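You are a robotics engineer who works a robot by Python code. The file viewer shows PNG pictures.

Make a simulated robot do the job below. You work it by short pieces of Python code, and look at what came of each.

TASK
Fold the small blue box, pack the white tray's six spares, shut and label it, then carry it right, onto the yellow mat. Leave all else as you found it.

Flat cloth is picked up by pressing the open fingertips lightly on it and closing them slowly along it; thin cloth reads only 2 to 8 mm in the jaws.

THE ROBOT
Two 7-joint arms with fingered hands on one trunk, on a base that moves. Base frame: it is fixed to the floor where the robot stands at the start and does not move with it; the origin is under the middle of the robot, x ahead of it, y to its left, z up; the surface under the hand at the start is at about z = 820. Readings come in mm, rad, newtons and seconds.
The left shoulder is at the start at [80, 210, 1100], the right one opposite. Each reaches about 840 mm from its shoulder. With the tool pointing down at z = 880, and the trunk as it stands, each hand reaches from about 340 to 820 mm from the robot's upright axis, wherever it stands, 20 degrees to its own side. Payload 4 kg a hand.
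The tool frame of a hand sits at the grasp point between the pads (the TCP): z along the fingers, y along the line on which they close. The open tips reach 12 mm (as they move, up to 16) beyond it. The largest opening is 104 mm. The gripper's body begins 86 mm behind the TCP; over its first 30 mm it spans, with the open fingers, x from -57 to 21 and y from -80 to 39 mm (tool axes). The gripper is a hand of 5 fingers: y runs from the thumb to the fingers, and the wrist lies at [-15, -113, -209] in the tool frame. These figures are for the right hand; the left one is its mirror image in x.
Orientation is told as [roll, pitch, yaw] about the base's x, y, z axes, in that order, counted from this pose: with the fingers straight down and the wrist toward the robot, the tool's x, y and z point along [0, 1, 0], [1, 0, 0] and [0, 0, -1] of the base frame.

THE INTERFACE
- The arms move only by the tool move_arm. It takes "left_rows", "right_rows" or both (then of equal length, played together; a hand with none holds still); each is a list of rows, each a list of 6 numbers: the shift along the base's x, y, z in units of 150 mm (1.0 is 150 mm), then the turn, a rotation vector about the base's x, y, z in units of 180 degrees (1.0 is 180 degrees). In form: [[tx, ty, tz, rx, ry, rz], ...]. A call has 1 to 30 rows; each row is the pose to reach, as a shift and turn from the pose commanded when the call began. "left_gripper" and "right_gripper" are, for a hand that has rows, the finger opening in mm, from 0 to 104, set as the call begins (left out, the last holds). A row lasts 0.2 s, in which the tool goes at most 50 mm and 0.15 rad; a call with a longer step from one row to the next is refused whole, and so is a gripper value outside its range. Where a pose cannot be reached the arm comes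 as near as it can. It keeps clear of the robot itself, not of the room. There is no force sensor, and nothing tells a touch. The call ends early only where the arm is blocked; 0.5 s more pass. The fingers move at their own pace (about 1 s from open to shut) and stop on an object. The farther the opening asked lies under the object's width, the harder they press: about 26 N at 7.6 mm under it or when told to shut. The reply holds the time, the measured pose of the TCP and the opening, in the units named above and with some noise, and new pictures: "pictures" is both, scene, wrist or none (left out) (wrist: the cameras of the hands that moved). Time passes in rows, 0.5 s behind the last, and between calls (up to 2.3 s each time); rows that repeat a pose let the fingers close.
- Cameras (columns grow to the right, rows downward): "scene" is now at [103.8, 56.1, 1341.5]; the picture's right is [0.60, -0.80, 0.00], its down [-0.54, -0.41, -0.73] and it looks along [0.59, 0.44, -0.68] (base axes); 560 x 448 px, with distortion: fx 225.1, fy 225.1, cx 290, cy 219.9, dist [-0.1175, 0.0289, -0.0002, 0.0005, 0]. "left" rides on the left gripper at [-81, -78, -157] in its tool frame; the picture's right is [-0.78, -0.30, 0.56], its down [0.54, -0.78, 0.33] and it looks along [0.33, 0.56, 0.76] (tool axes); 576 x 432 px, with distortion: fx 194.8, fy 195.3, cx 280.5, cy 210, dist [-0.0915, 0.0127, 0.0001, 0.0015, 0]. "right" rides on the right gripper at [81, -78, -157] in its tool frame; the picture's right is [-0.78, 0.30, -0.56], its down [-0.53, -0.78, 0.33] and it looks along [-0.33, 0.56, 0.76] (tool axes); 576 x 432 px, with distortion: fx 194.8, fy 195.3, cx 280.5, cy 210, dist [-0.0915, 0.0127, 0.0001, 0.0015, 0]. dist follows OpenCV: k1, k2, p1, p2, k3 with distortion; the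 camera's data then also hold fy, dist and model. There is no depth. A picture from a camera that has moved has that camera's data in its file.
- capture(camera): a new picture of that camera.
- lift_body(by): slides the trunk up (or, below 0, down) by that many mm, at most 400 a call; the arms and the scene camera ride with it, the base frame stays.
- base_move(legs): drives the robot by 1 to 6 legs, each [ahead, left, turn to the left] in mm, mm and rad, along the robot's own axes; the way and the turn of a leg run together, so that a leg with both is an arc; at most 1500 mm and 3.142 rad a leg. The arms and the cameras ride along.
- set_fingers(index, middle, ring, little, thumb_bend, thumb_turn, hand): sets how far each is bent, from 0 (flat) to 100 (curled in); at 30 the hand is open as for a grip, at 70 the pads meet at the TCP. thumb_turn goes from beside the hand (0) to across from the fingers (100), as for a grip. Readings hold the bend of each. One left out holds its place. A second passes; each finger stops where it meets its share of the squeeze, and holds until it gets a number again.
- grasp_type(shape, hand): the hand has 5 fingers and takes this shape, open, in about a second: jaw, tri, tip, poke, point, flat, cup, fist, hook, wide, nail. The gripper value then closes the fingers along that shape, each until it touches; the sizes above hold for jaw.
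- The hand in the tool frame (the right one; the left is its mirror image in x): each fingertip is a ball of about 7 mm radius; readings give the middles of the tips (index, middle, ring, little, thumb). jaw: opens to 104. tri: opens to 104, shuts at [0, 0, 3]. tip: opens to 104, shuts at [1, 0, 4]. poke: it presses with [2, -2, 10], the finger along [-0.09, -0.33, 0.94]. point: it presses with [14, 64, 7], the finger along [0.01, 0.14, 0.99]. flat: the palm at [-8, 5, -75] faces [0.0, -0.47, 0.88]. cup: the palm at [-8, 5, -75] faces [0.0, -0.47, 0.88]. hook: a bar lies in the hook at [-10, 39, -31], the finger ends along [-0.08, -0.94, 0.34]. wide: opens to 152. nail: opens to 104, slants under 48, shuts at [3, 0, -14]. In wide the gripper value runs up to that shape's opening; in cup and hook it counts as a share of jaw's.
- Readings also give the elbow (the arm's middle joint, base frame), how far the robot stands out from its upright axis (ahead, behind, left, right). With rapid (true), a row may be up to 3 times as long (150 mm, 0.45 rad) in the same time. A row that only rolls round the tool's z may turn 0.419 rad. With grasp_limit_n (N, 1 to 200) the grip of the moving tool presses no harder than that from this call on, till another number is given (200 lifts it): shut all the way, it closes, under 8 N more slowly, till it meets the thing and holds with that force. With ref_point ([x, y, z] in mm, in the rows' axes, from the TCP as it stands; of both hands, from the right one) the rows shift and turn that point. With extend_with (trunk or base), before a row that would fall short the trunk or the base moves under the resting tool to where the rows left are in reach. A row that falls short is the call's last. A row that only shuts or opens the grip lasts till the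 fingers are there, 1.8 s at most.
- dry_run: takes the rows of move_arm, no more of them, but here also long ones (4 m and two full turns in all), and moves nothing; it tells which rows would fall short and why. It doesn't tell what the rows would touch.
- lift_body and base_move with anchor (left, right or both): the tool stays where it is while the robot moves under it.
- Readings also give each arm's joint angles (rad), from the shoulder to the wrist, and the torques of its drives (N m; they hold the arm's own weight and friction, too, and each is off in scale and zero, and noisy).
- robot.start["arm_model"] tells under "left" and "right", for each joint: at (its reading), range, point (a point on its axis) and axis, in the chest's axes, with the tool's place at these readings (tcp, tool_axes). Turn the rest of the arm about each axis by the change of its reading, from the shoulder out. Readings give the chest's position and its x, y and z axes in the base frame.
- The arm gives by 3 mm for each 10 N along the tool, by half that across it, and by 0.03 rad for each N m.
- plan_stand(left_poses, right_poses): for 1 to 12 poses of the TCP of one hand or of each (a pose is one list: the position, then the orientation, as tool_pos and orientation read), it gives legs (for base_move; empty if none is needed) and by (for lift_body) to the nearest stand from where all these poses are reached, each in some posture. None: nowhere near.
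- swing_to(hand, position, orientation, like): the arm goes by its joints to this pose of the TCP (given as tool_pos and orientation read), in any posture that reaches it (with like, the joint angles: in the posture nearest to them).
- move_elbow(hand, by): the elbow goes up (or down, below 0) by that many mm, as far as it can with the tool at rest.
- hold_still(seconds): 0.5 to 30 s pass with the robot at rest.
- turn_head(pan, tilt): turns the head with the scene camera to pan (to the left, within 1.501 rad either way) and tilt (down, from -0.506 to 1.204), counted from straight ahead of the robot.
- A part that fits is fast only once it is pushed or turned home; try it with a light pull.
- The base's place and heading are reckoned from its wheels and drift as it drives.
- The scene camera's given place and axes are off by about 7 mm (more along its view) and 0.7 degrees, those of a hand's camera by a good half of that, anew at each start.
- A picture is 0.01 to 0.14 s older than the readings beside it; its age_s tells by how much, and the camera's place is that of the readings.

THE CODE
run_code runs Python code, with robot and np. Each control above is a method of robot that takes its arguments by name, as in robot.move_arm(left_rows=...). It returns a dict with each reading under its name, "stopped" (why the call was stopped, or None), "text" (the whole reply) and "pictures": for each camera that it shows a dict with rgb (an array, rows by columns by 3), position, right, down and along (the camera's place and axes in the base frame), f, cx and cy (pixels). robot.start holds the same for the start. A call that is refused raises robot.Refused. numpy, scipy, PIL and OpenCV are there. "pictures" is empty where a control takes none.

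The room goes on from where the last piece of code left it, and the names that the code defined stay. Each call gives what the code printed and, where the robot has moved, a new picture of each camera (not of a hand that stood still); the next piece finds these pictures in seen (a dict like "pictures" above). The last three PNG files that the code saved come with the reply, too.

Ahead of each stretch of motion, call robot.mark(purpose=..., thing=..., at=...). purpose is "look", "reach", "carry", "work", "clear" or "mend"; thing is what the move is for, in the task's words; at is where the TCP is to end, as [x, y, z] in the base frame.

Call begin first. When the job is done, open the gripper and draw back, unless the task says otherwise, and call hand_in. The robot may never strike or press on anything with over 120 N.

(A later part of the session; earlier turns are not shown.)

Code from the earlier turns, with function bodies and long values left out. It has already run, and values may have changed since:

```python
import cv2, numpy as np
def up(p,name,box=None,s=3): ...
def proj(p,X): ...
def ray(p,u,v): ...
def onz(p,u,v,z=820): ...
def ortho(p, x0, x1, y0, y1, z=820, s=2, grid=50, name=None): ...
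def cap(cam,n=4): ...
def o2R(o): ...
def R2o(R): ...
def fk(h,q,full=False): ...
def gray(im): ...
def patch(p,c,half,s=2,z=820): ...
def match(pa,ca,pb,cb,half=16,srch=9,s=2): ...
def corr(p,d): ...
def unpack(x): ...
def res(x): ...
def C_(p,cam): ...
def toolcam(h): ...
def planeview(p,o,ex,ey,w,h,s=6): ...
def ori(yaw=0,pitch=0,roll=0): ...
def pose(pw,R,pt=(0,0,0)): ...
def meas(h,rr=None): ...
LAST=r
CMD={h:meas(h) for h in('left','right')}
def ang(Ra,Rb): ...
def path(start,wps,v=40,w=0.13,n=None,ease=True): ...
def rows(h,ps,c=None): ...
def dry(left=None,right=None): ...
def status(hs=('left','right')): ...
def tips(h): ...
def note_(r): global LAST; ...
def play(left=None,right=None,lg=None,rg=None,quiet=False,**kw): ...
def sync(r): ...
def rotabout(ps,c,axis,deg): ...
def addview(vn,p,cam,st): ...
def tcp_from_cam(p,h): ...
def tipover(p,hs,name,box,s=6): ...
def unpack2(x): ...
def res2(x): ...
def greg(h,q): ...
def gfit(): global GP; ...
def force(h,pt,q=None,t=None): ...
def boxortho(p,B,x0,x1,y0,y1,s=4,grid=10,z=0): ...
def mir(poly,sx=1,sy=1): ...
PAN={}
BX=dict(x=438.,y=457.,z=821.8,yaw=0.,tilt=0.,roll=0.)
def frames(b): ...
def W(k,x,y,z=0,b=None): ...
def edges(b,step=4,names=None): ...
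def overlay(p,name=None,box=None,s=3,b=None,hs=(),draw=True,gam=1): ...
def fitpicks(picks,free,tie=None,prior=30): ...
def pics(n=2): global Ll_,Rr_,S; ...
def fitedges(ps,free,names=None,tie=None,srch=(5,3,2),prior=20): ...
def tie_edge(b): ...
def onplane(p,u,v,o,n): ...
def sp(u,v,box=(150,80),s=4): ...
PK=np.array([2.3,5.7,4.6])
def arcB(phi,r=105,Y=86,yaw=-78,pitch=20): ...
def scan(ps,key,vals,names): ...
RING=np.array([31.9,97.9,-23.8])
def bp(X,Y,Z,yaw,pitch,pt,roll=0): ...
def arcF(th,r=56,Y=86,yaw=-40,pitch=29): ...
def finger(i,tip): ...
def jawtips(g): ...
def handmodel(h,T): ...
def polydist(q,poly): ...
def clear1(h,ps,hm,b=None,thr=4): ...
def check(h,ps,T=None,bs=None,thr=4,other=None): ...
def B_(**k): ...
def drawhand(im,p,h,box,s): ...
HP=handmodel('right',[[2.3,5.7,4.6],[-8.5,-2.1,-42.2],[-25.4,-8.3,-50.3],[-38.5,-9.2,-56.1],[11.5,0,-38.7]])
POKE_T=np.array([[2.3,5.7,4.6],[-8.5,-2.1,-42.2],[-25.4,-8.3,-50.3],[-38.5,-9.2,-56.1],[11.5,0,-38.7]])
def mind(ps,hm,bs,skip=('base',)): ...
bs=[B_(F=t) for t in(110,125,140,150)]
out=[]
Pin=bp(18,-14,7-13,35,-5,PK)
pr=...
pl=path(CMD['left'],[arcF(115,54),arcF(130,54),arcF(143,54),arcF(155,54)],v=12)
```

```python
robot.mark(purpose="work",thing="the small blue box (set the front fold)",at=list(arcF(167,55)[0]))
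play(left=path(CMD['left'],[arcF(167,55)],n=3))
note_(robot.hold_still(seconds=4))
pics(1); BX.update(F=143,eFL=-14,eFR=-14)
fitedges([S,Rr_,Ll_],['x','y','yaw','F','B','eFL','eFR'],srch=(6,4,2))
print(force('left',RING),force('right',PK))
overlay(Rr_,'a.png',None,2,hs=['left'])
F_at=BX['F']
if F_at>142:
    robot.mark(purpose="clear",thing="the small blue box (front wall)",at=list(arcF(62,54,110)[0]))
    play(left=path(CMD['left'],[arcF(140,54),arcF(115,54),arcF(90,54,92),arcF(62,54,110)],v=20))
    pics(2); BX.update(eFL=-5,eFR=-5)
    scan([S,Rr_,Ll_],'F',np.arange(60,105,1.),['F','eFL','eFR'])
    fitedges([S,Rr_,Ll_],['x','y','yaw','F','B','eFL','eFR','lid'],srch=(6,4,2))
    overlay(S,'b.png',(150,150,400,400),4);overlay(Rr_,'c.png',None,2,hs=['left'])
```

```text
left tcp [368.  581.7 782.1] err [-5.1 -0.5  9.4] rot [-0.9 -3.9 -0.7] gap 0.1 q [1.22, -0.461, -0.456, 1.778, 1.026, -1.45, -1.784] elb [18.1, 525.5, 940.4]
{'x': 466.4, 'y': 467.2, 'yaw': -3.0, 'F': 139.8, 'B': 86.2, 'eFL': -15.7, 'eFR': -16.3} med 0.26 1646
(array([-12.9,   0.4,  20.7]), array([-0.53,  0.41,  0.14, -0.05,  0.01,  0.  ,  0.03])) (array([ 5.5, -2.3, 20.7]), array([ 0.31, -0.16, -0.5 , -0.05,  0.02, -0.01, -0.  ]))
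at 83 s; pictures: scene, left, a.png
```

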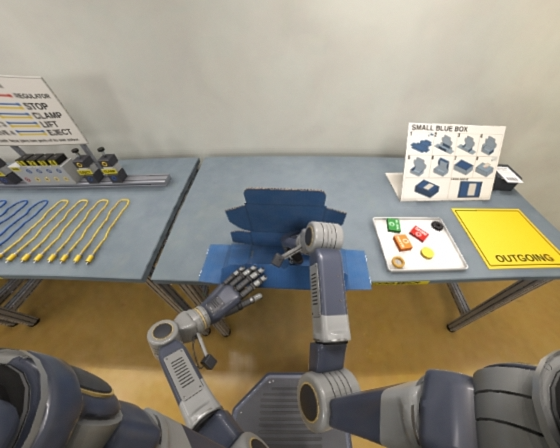

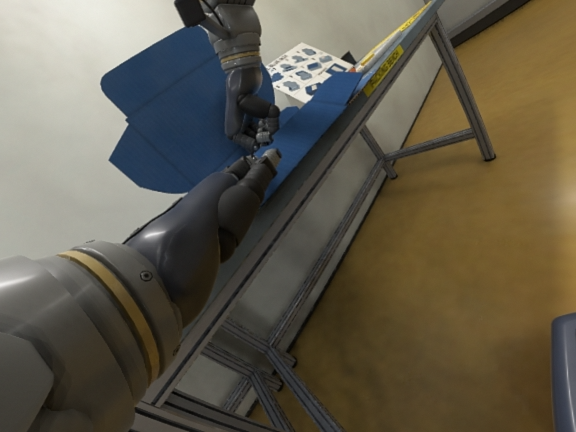

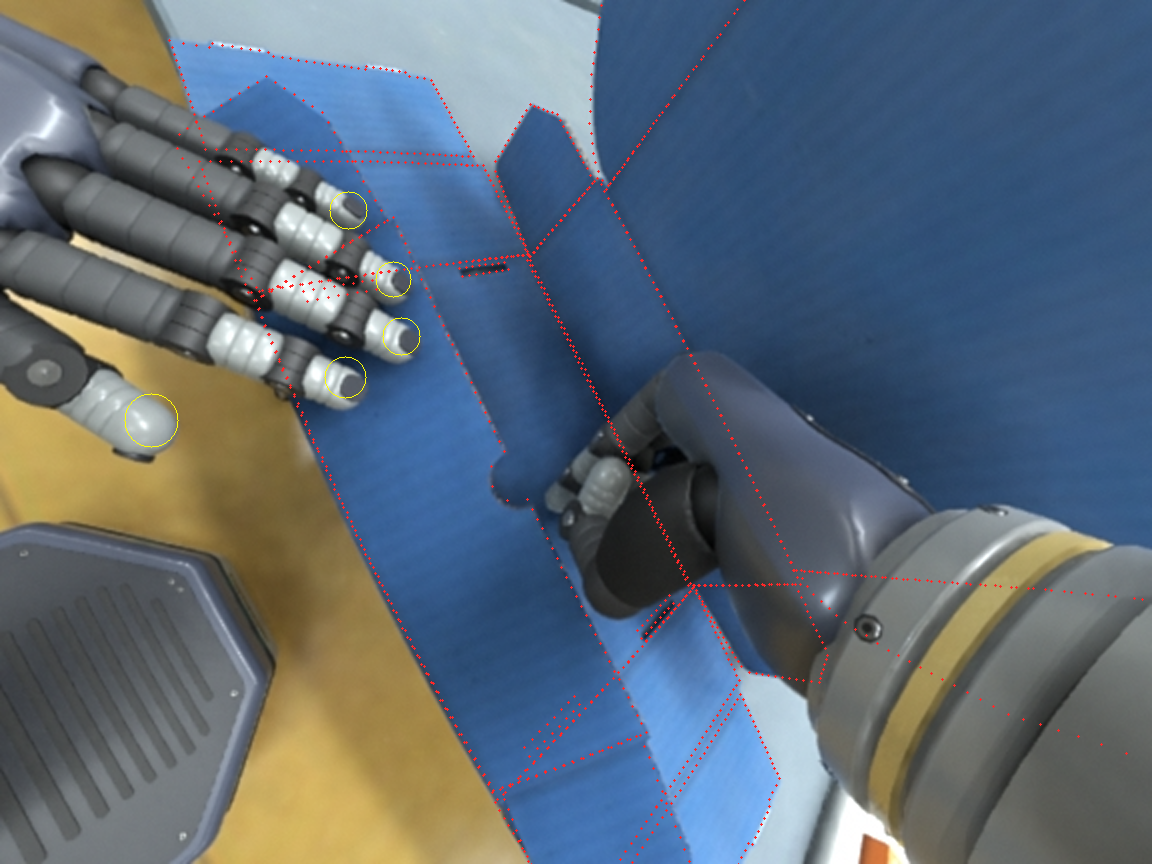

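```python
robot.mark(purpose="clear",thing="the small blue box (front wall)",at=list(arcF(62,54,110)[0]))
play(left=path(CMD['left'],[arcF(140,54),arcF(115,54),arcF(90,54,92),arcF(62,54,110)],v=20))
pics(2); BX.update(eFL=-5,eFR=-5)
scan([S,Rr_,Ll_],'F',np.arange(60,105,1.),['F','eFL','eFR'])
fitedges([S,Rr_,Ll_],['x','y','yaw','F','B','eFL','eFR','lid'],srch=(6,4,2))
overlay(S,'b.png',(150,150,400,400),4);overlay(Rr_,'c.png',None,2,hs=['left'])
```

```text
left tcp [287.9 612.5 795.4] err [-1.6  2.6 -0.8] rot [-0.   0.  -0.1] gap 0.1 q [1.197, -0.565, -0.14, 1.951, 1.033, -1.723, -1.838] elb [10.8, 500.3, 960.1]
F 86.0 1.23
{'x': 467.7, 'y': 467.0, 'yaw': -2.8, 'F': 85.0, 'B': 85.5, 'eFL': -4.7, 'eFR': -3.8, 'lid': 14.1} med 0.27 1693
at 85 s; pictures: scene, left, b.png, c.png
```

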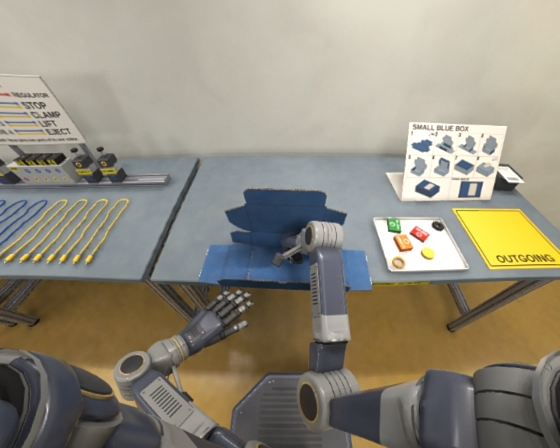

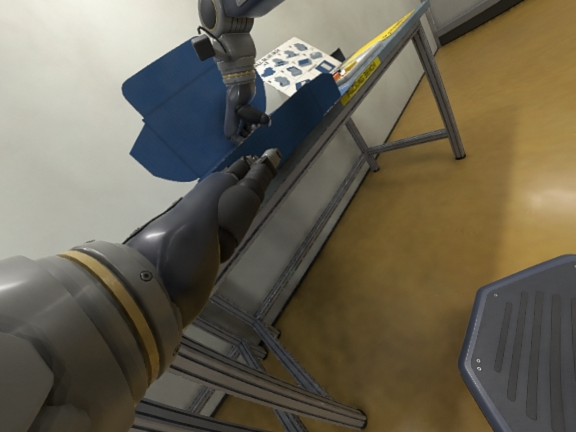

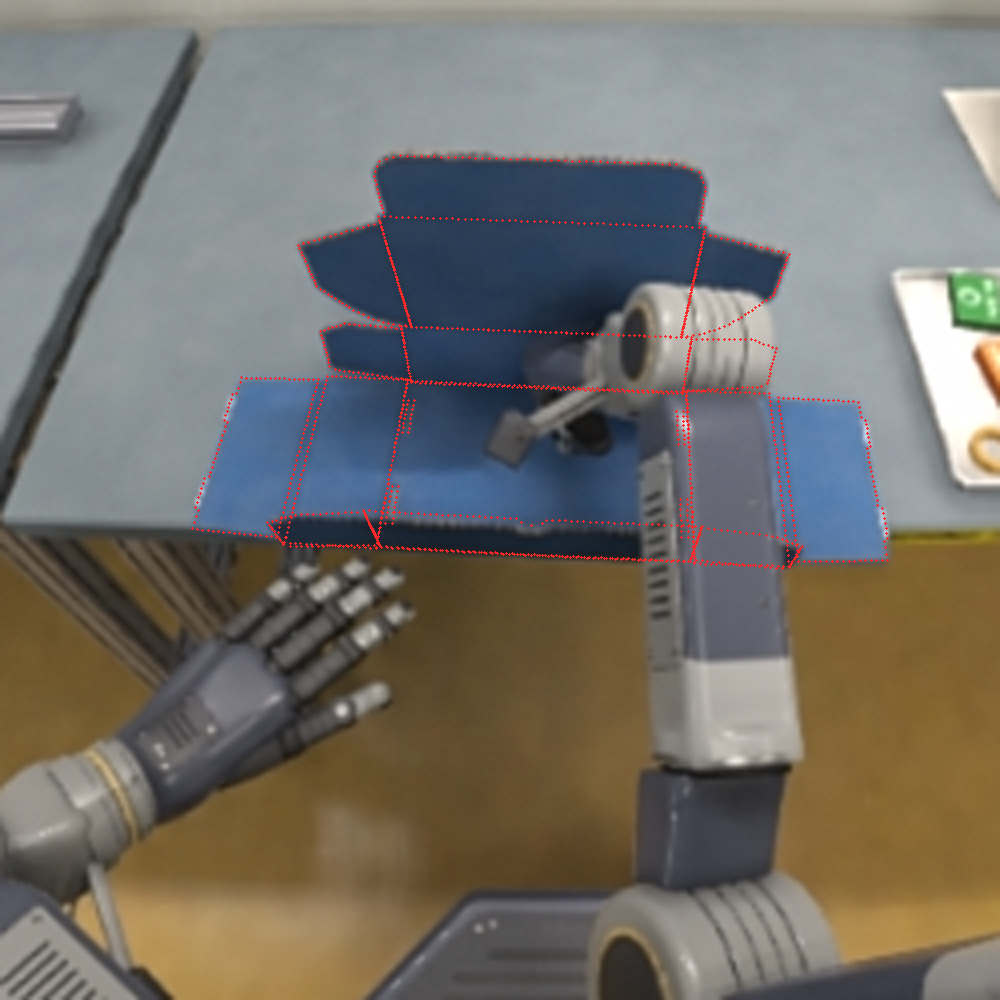

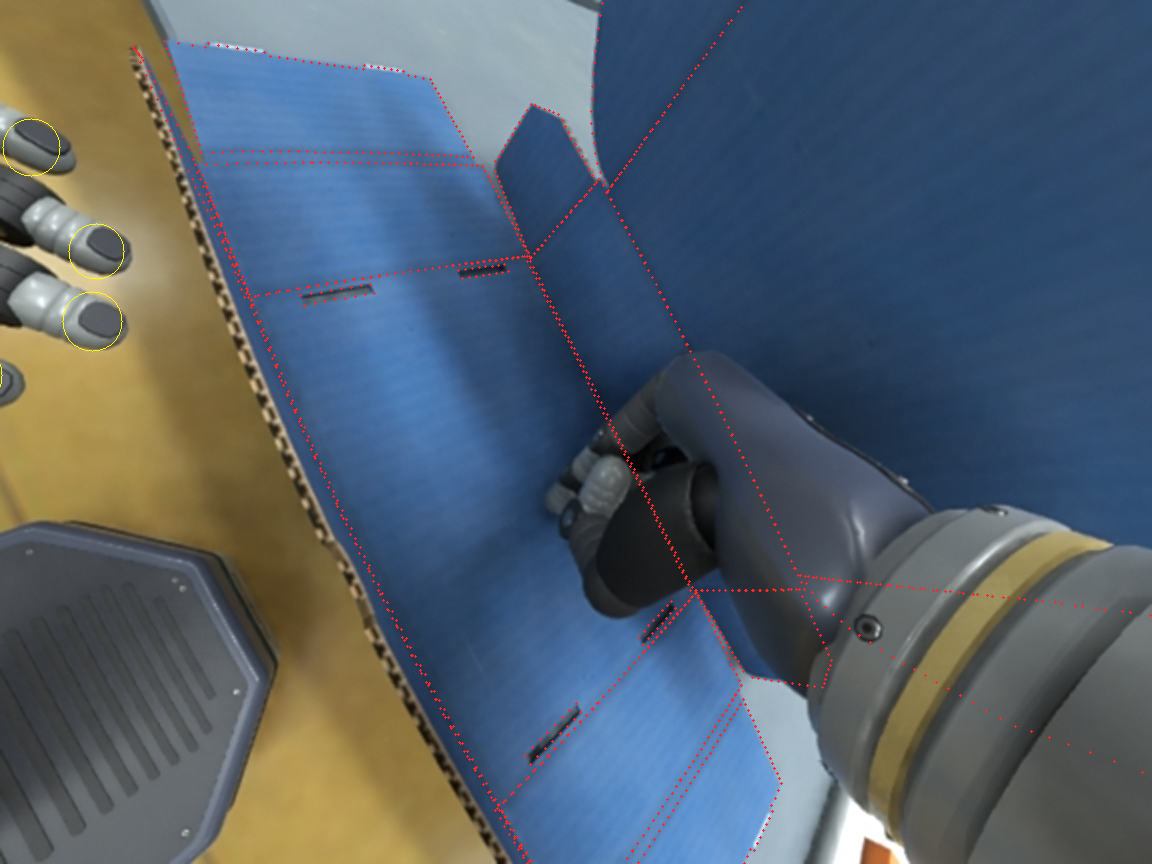

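```python
SG={'left':1,'right':-1}; SN={'left':'L','right':'R'}
PKH={'right':PK,'left':PK*[-1,1,1]}; POKE={'right':POKE_T,'left':POKE_T*[-1,1,1]}
def earp(h,w,e,yaw,pitch,r=55,hh=43,off=9):
    k='e'+w+SN[h]; s=SG[h]; sx=-1 if w=='F' else 1
    return pose(W(k,sx*(74.3+hh),s*(112.5+r),-off,B_(**{k:e})),ori(BX['yaw']-s*yaw,pitch),PKH[h])
Pin=bp(8,-58,7-13,35,-3,PK)
es=[-20,0,25,50,75,100,125,150]
AF=[earp('left','F',e,y,p) for e,y,p in zip(es,[35,38,42,48,54,58,60,60],[22,20,16,12,8,5,3,3])]
check('left',AF,T=POKE['left'],bs=[B_(eFL=max(e,-5)) for e in es],other=([Pin],None),thr=5)
print()
AB=[earp('left','B',e,y,p,r=r_) for e,y,p,r_ in zip(es,[75,75,72,65,55,45,35,30],[38,38,32,22,14,10,10,12],[60,60,58,55,55,55,55,55])]
check('left',AB,T=POKE['left'],bs=[B_(eFL=85,eBL=max(e,-6)) for e in es],other=([Pin],None),thr=5)
check('right',[(Pin[0]+[0,0,13],Pin[1])])
dry(left=AF+AB)
```

```text
l 1 {'eFL': ('idxM', -8.5)}
l 2 {'eFL': ('idxM', -5.7)}
l 3 {'eFL': ('idxD', -6.1)}
l 4 {'eFL': ('idxD', -6.1)}
l 5 {'eFL': ('idxM', -5.2)}
l 6 {'eFL': ('idxM', -4.2)}
l 7 {'eFL': ('idxD', -0.0)}

l 1 {'eBL': ('idxM', -1.2)}
l 2 {'eBL': ('idxM', -3.3)}
l 3 {'eBL': ('idxM', -5.9)}
l 4 {'eBL': ('idxM', -8.4), 'dL': ('palm', 1.3)}
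l 5 {'eBL': ('idxM', -6.4), 'dL': ('palm', 3.7)}
l 6 {'eBL': ('idxM', -5.6)}
l 7 {'lid': ('midP', -0.6), 'eBL': ('idxM', -5.9), 'dL': ('litP', 0.5)}
r 0 {'base': ('idxTIP', 3.3)}
every row is in reach
left fingertips at the last pose, as now bent (base frame): [[577.0, 482.0, 914.0], [598.0, 495.0, 910.0], [602.0, 517.0, 912.0], [595.0, 549.0, 920.0], [525.0, 480.0, 927.0]]
at 85 s; pictures: scene
```

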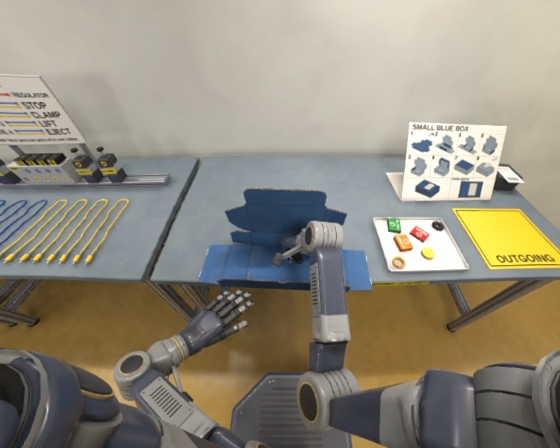

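```python
robot.mark(purpose="reach",thing="the small blue box (front left ear)",at=list(AF[0][0]))
note_(robot.grasp_type(shape='poke',hand='left')); print(LAST['left_fingertips'])
es=[-22,0,25,50,75,100,125,148]
AF=[earp('left','F',e,y,p) for e,y,p in zip(es,[35,38,42,48,54,58,62,64],[27,27,27,26,25,23,21,20])]
pl=path(CMD['left'],[AF[0]],v=30)
pr=path(CMD['right'],[bp(15,-20,16,35,-5,PK),bp(8,-56,16,35,-3,PK),Pin],v=16)
check('left',pl); check('left',AF,bs=[B_(eFL=max(e,-5)) for e in es],other=([Pin],None),thr=5)
play(left=pl,right=pr)
print(force('right',PK))
robot.mark(purpose="work",thing="the small blue box (fold the front left ear in)",at=list(AF[-1][0]))
play(left=path(CMD['left'],AF[1:],v=17))
pics(1); BX.update(eFL=140,F=80)
scan([S,Rr_,Ll_],'eFL',np.arange(115,165,1.),['eFL'])
fitedges([S,Rr_,Ll_],['x','y','yaw','F','B','eFL'],srch=(6,4,2))
overlay(S,'b.png',(150,150,400,400),4);overlay(Rr_,'c.png',None,2,hs=['left']);overlay(Ll_,'a.png',None,2,hs=['left'])
```

```text
[[-1.1, 6.1, 5.2], [9.6, -3.0, -44.4], [25.1, -8.3, -51.2], [38.0, -8.1, -57.9], [-9.7, 0.5, -39.1]]
l 1 {'eFL': ('idxM', -7.7)}
l 2 {'eFL': ('idxM', -8.0)}
l 3 {'eFL': ('idxM', -6.7)}
l 4 {'eFL': ('idxM', -5.4)}
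l 5 {'eFL': ('idxM', -3.8)}
l 6 {'eFL': ('idxM', -1.6)}
l 7 {'F': ('thP', 1.7), 'eFL': ('thP', -3.9)}
left tcp [363.4 641.  859.8] err [-2.   2.2 -2.7] rot [ 0.1 -0.2 -0.1] gap 0.1 q [1.213, -0.361, -0.412, 2.068, 0.972, -1.588, -1.403] elb [26.7, 550.5, 925.3]
right tcp [471.8 404.1 833.4] err [ 2.3  0.2 12.5] rot [ 0.5 -0.8 -0.1] gap 0.1 q [-1.101, 0.442, 1.058, 1.724, -0.063, -1.414, -0.581] elb [116.7, 356.1, 924.6]
(array([ 2.8, -1.5, 22.2]), array([ 0.05, -0.15, -0.31,  0.03, -0.01,  0.01, -0.01]))
left tcp [426.3 546.7 868. ] err [-1.9  0.3 -1.1] rot [-0.1  0.1 -0. ] gap 0.1 q [0.904, 0.209, -0.827, 1.78, 1.068, -1.473, -1.075] elb [95.4, 709.0, 903.3]
eFL 143.0 1.12
{'x': 468.2, 'y': 466.5, 'yaw': -2.7, 'F': 74.9, 'B': 85.7, 'eFL': 142.9} med 0.26 1802
at 92 s; pictures: scene, right, left, b.png, c.png, a.png
```

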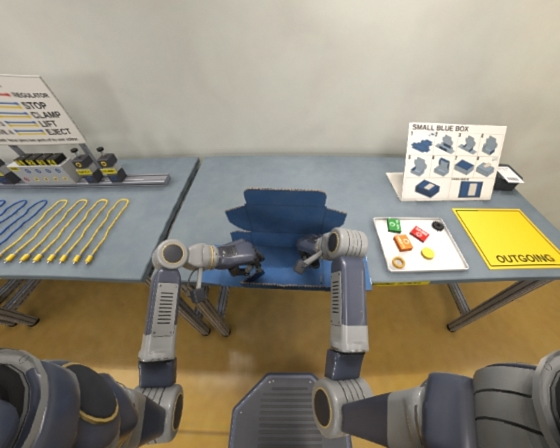

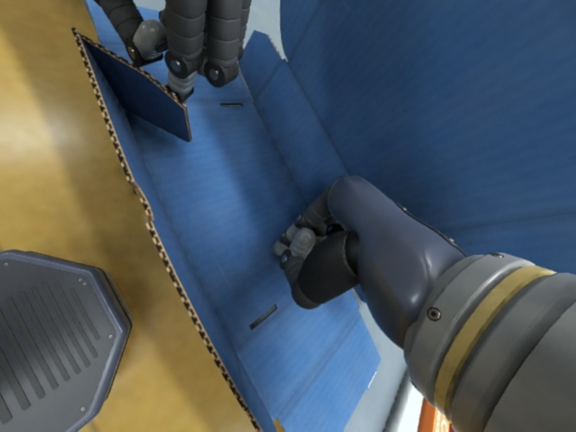

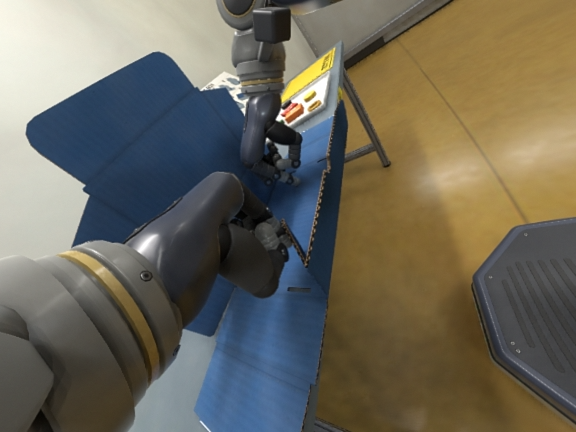

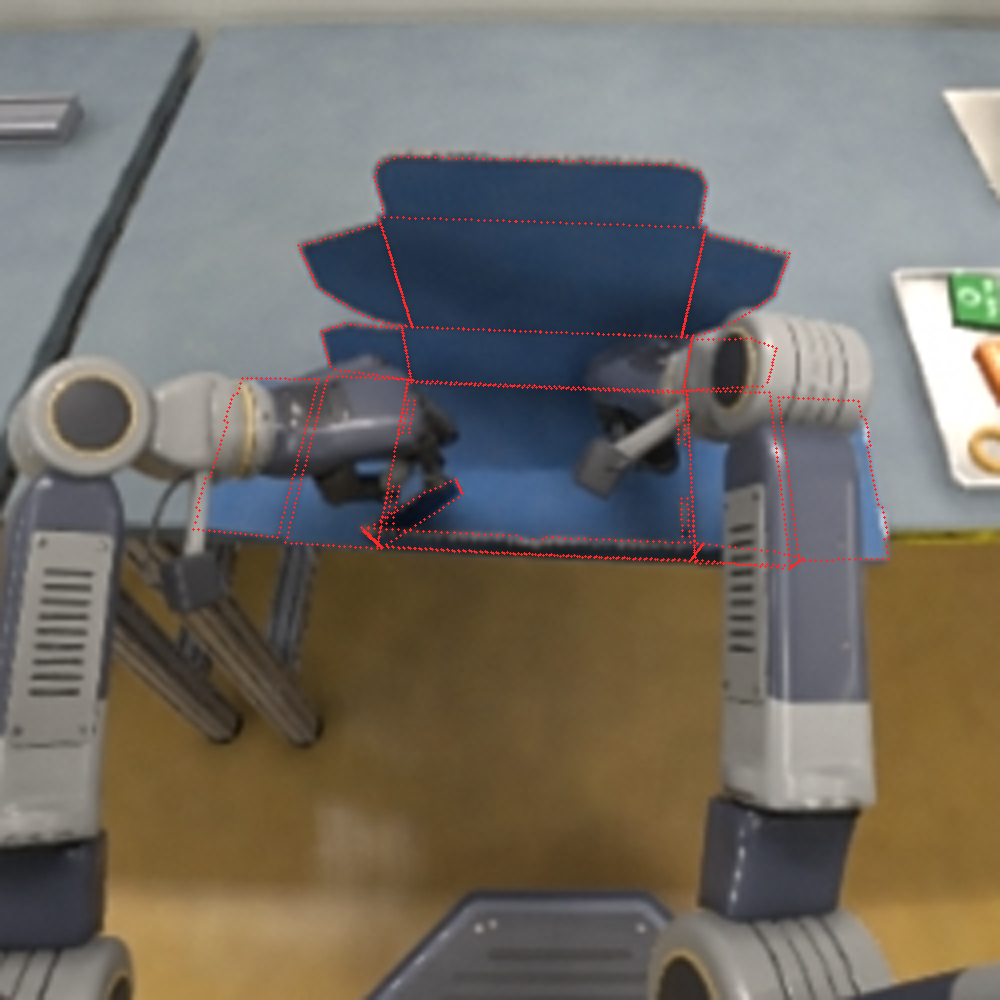

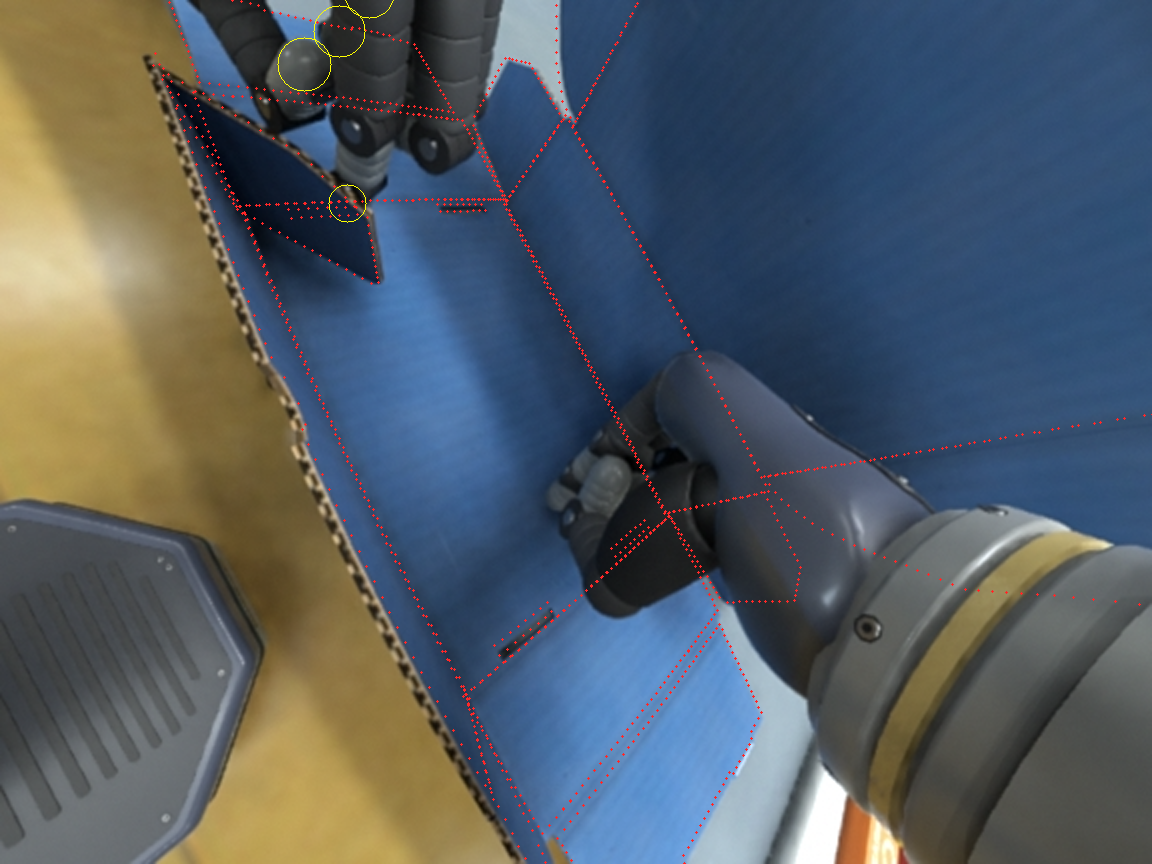

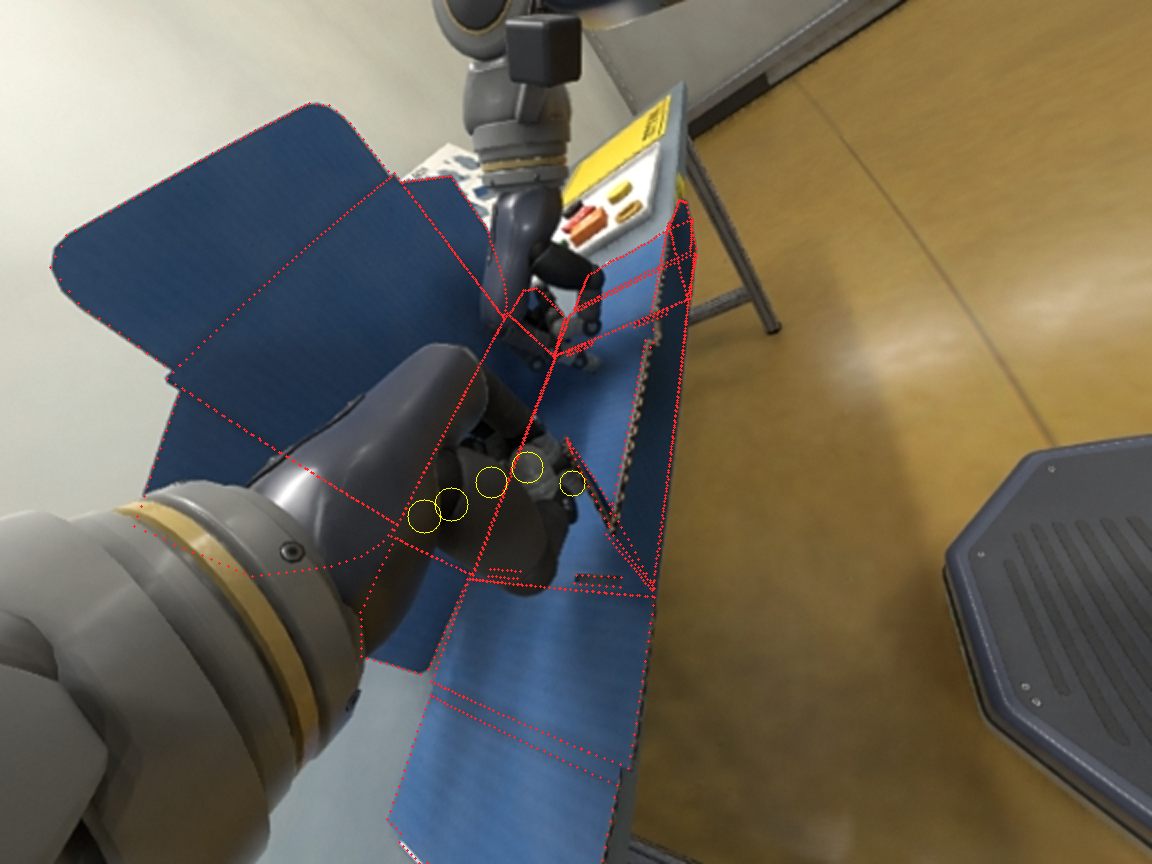

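```python
BX.update(F=85)
note_(robot.hold_still(seconds=3))
es=[-24,0,25,50,75,100,125,146]
AB=[earp('left','B',e,y,p,r=r_) for e,y,p,r_ in zip(es,[75,75,72,65,55,46,38,34],[38,38,34,28,22,20,20,22],[61,60,58,56,55,55,55,55])]
robot.mark(purpose="reach",thing="the small blue box (back left ear)",at=list(AB[0][0]))
pl=path(CMD['left'],[earp('left','F',110,60,23),earp('left','F',72,60,26),bp(20,190,48,-68,33,PKH['left']),bp(80,206,45,-74,38,PKH['left']),AB[0]],v=28)
check('left',pl[4:],bs=[B_(eFL=85)]*30)
play(left=pl)
pics(1); BX.update(eFL=85)
scan([S,Rr_,Ll_],'eFL',np.arange(55,110,1.),['eFL'])
fitedges([S,Rr_,Ll_],['x','y','yaw','F','B','eFL','eBL'],srch=(6,4,2))
overlay(S,'b.png',(150,150,400,400),4);overlay(Rr_,'c.png',None,2,hs=['left'])
check('left',AB,bs=[B_(eBL=max(e,-6)) for e in es],other=([Pin],None),thr=5)
```

```text
left tcp [585.  631.9 861.8] err [-0.9 -1.9  0.1] rot [ 0.   0.2 -0.1] gap 0.1 q [0.536, 0.89, -0.586, 0.55, 1.763, -1.543, -1.766] elb [261.6, 784.6, 998.5]
eFL 76.0 1.09
{'x': 467.5, 'y': 465.5, 'yaw': -2.6, 'F': 79.2, 'B': 85.7, 'eFL': 73.9, 'eBL': -7.2} med 0.3 2062
l 1 {'eBL': ('idxD', -1.8)}
l 2 {'eBL': ('idxM', -1.7)}
l 3 {'eBL': ('idxM', -2.3)}
l 4 {'eBL': ('idxM', -3.3)}
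l 5 {'eFL': ('thP', 1.6), 'eBL': ('idxM', -3.9)}
l 6 {'eBL': ('idxM', -4.0)}
l 7 {'eBL': ('idxM', -3.2)}
at 97 s; pictures: scene, left, b.png, c.png
```

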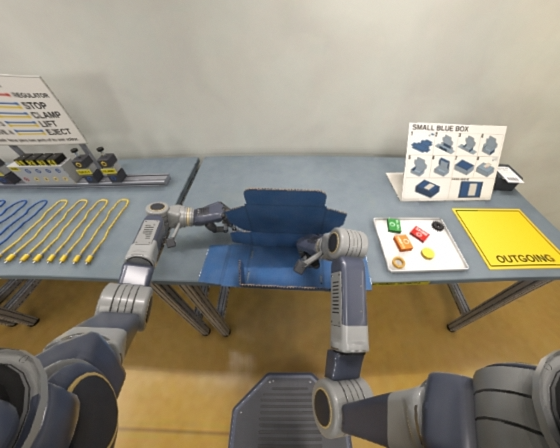

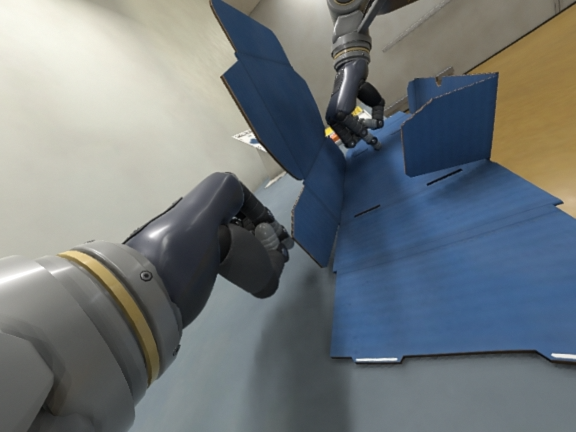

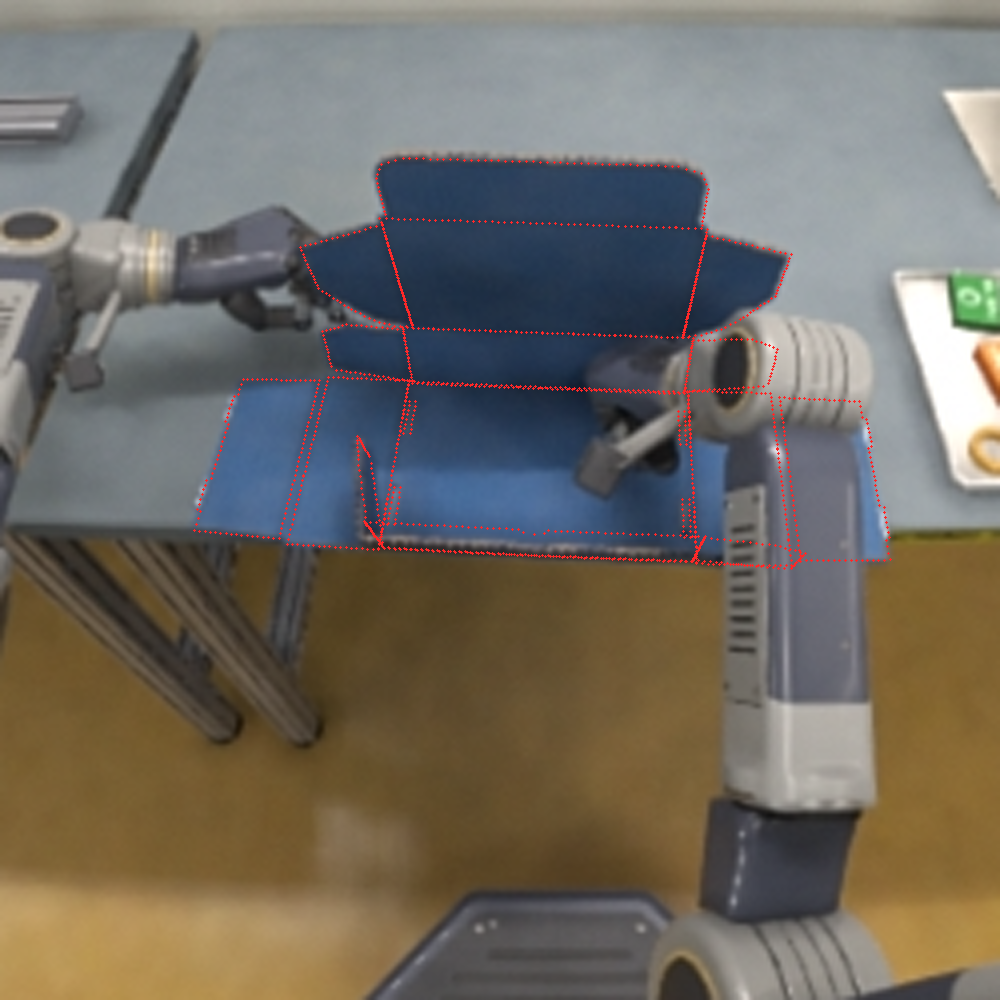

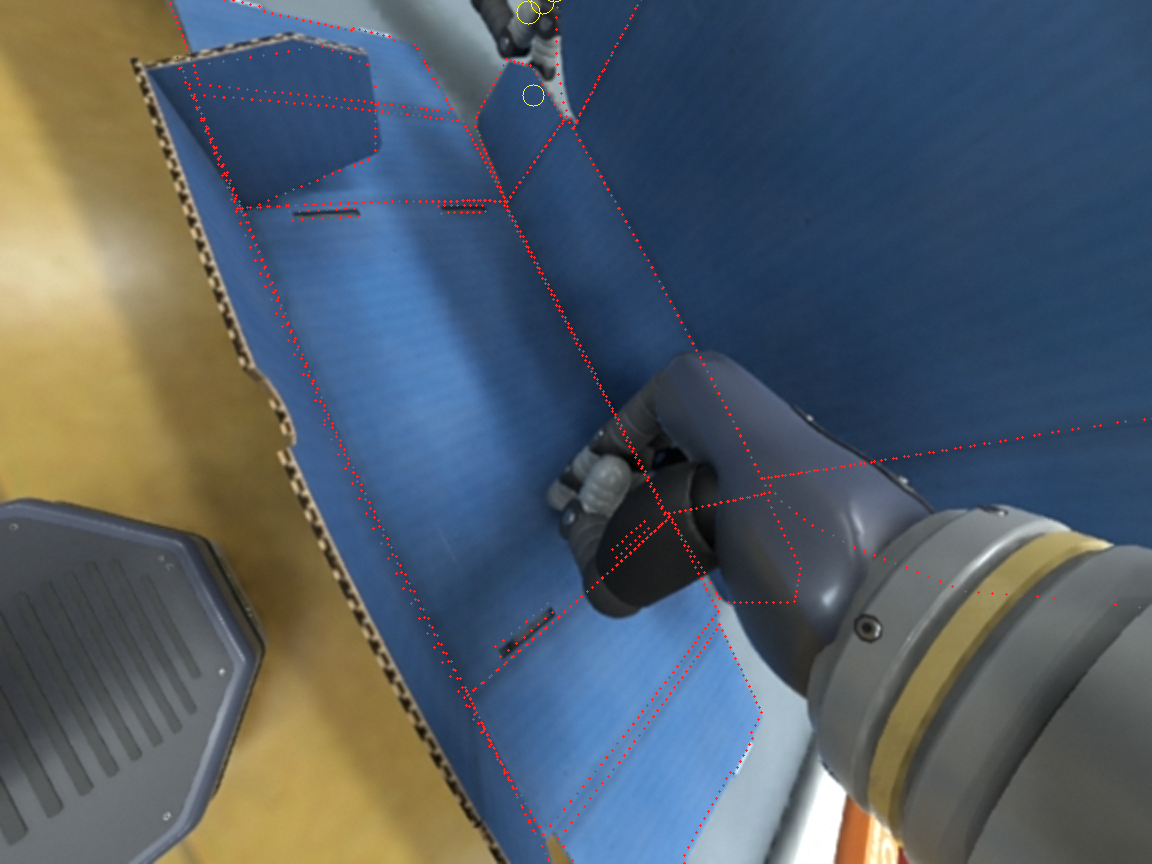

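```python
pics(2)
scan([S,Rr_,Ll_],'F',np.arange(60,92,1.),['F','eFR'])
scan([S,Rr_,Ll_],'eFL',np.arange(55,110,1.),['eFL'])
fitedges([S,Rr_,Ll_],['x','y','yaw','F','B','eFL','eBL','lid'],srch=(4,2))
overlay(Rr_,'c.png',(40,0,340,300),4);overlay(Ll_,'a.png',(276,0,576,300),4)
```

```text
F 72.0 1.57
eFL 80.0 1.56
{'x': 467.7, 'y': 465.3, 'yaw': -2.7, 'F': 71.4, 'B': 86.4, 'eFL': 79.3, 'eBL': -6.9, 'lid': 13.2} med 0.29 2137
at 97 s; pictures: c.png, a.png
```

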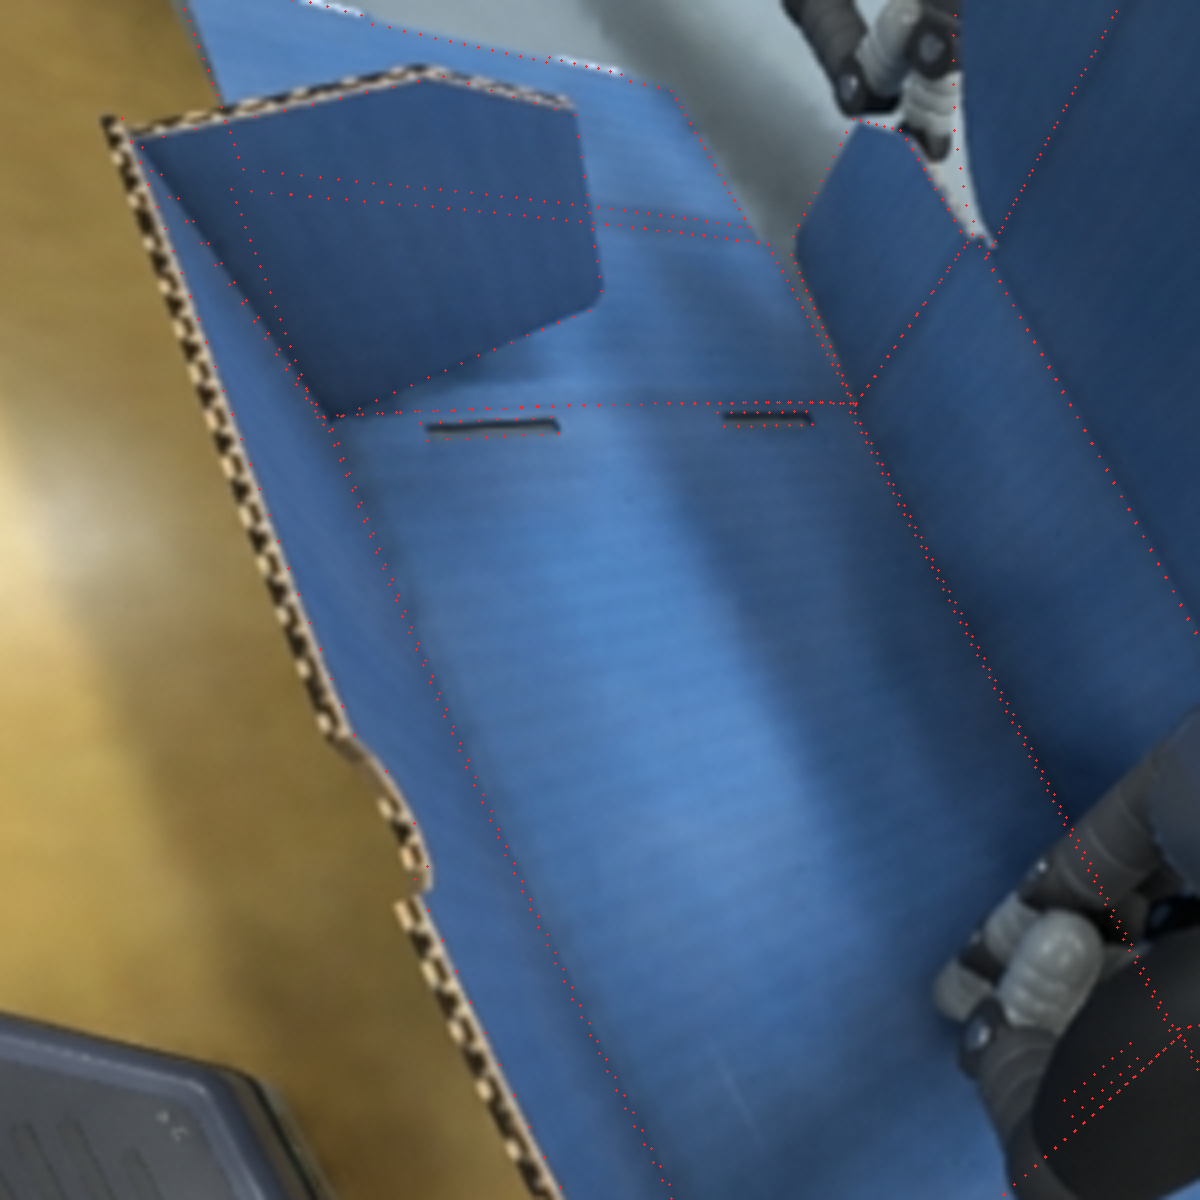

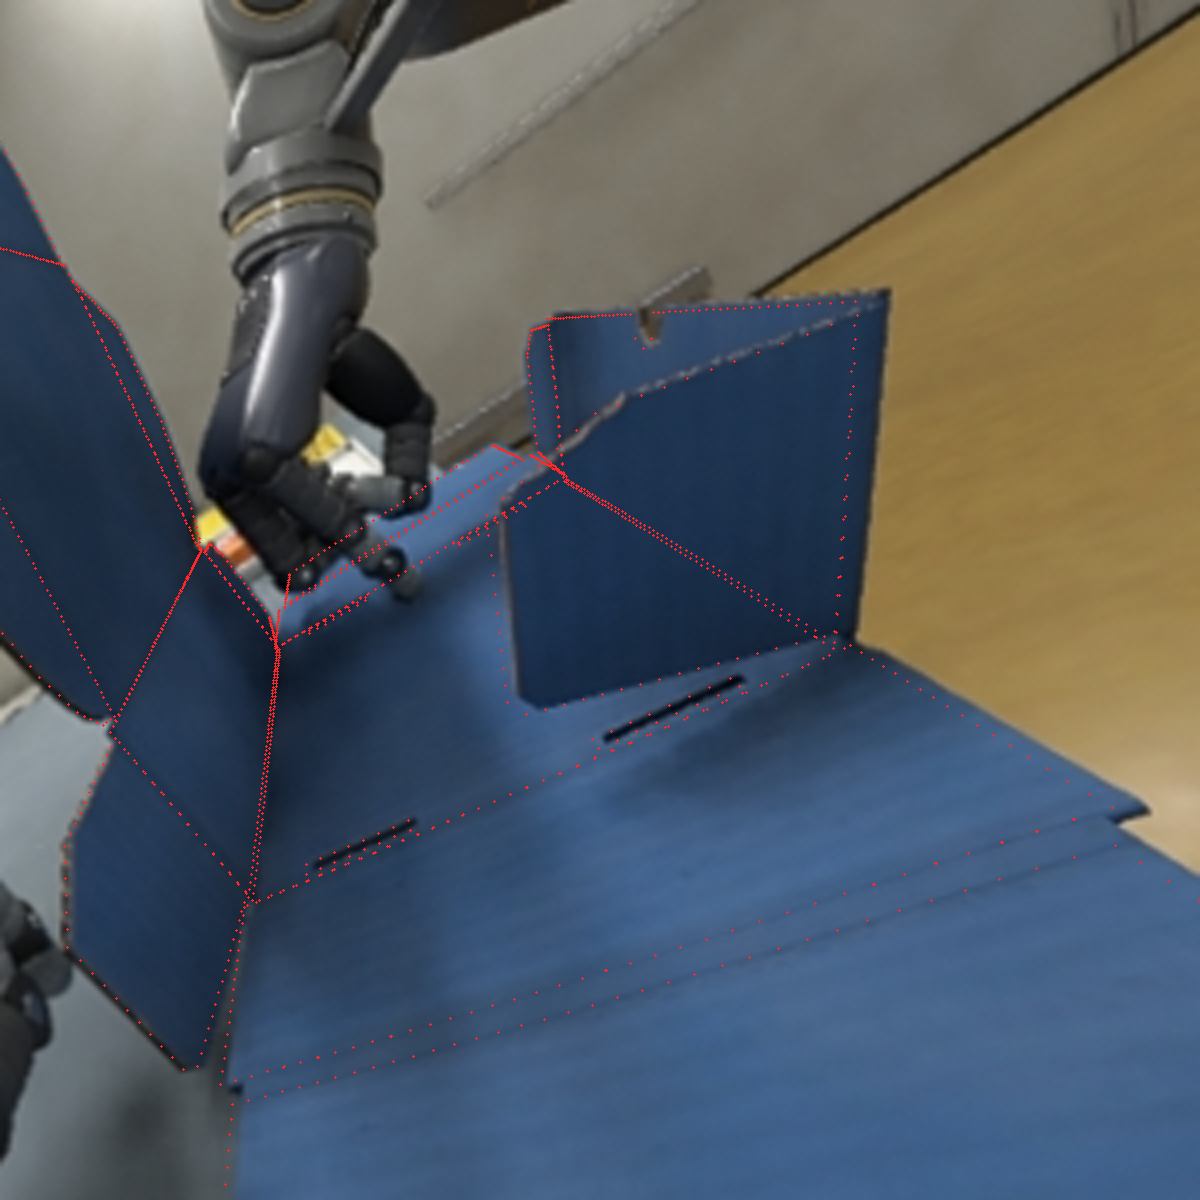

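```python
es=[0,25,50,75,100,125,150]
AB=[earp('left','B',e,y,p,r=r_,hh=hh) for e,y,p,r_,hh in zip(es,[75,72,65,55,46,38,34],[38,34,28,22,20,20,22],[60,58,56,55,55,55,55],[44,45,47,48,47,44,40])]
check('left',AB,bs=[B_(eBL=e) for e in es],other=([Pin],None),thr=3)
robot.mark(purpose="work",thing="the small blue box (fold the back left ear in)",at=list(AB[-1][0]))
play(left=path(CMD['left'],AB,v=17))
pics(1); BX.update(eBL=143)
scan([S,Rr_,Ll_],'B',np.arange(68,92,1.),['B','lid','T','dL','dR'])
scan([S,Rr_,Ll_],'eBL',np.arange(115,165,1.),['eBL'])
fitedges([S,Rr_,Ll_],['x','y','yaw','F','B','eFL','eBL','lid'],srch=(5,3,2))
overlay(S,'b.png',(150,150,400,400),4);overlay(Rr_,'c.png',None,2,hs=['left'])
```

```text
l 0 {'eBL': ('idxD', -2.6)}
l 1 {'eBL': ('idxM', -2.0)}
l 2 {'eBL': ('idxM', -2.1)}
l 3 {'eBL': ('idxM', -2.7)}
l 4 {'eBL': ('idxM', -3.4)}
l 5 {'eFL': ('thP', 2.6), 'eBL': ('idxM', -4.2)}
l 6 {'eBL': ('idxM', -3.2)}
left tcp [507.7 539.1 863.5] err [-1.4  1.  -1.8] rot [ 0.  -0.3 -0.3] gap 0.1 q [0.731, 0.161, -0.82, 1.775, 0.665, -0.99, -0.611] elb [94.2, 694.3, 902.0]
B 78.0 1.5
eBL 142.0 1.35
{'x': 467.5, 'y': 465.2, 'yaw': -2.9, 'F': 71.4, 'B': 79.6, 'eFL': 79.6, 'eBL': 141.5, 'lid': 10.3} med 0.28 1683
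at 101 s; pictures: scene, left, b.png, c.png
```

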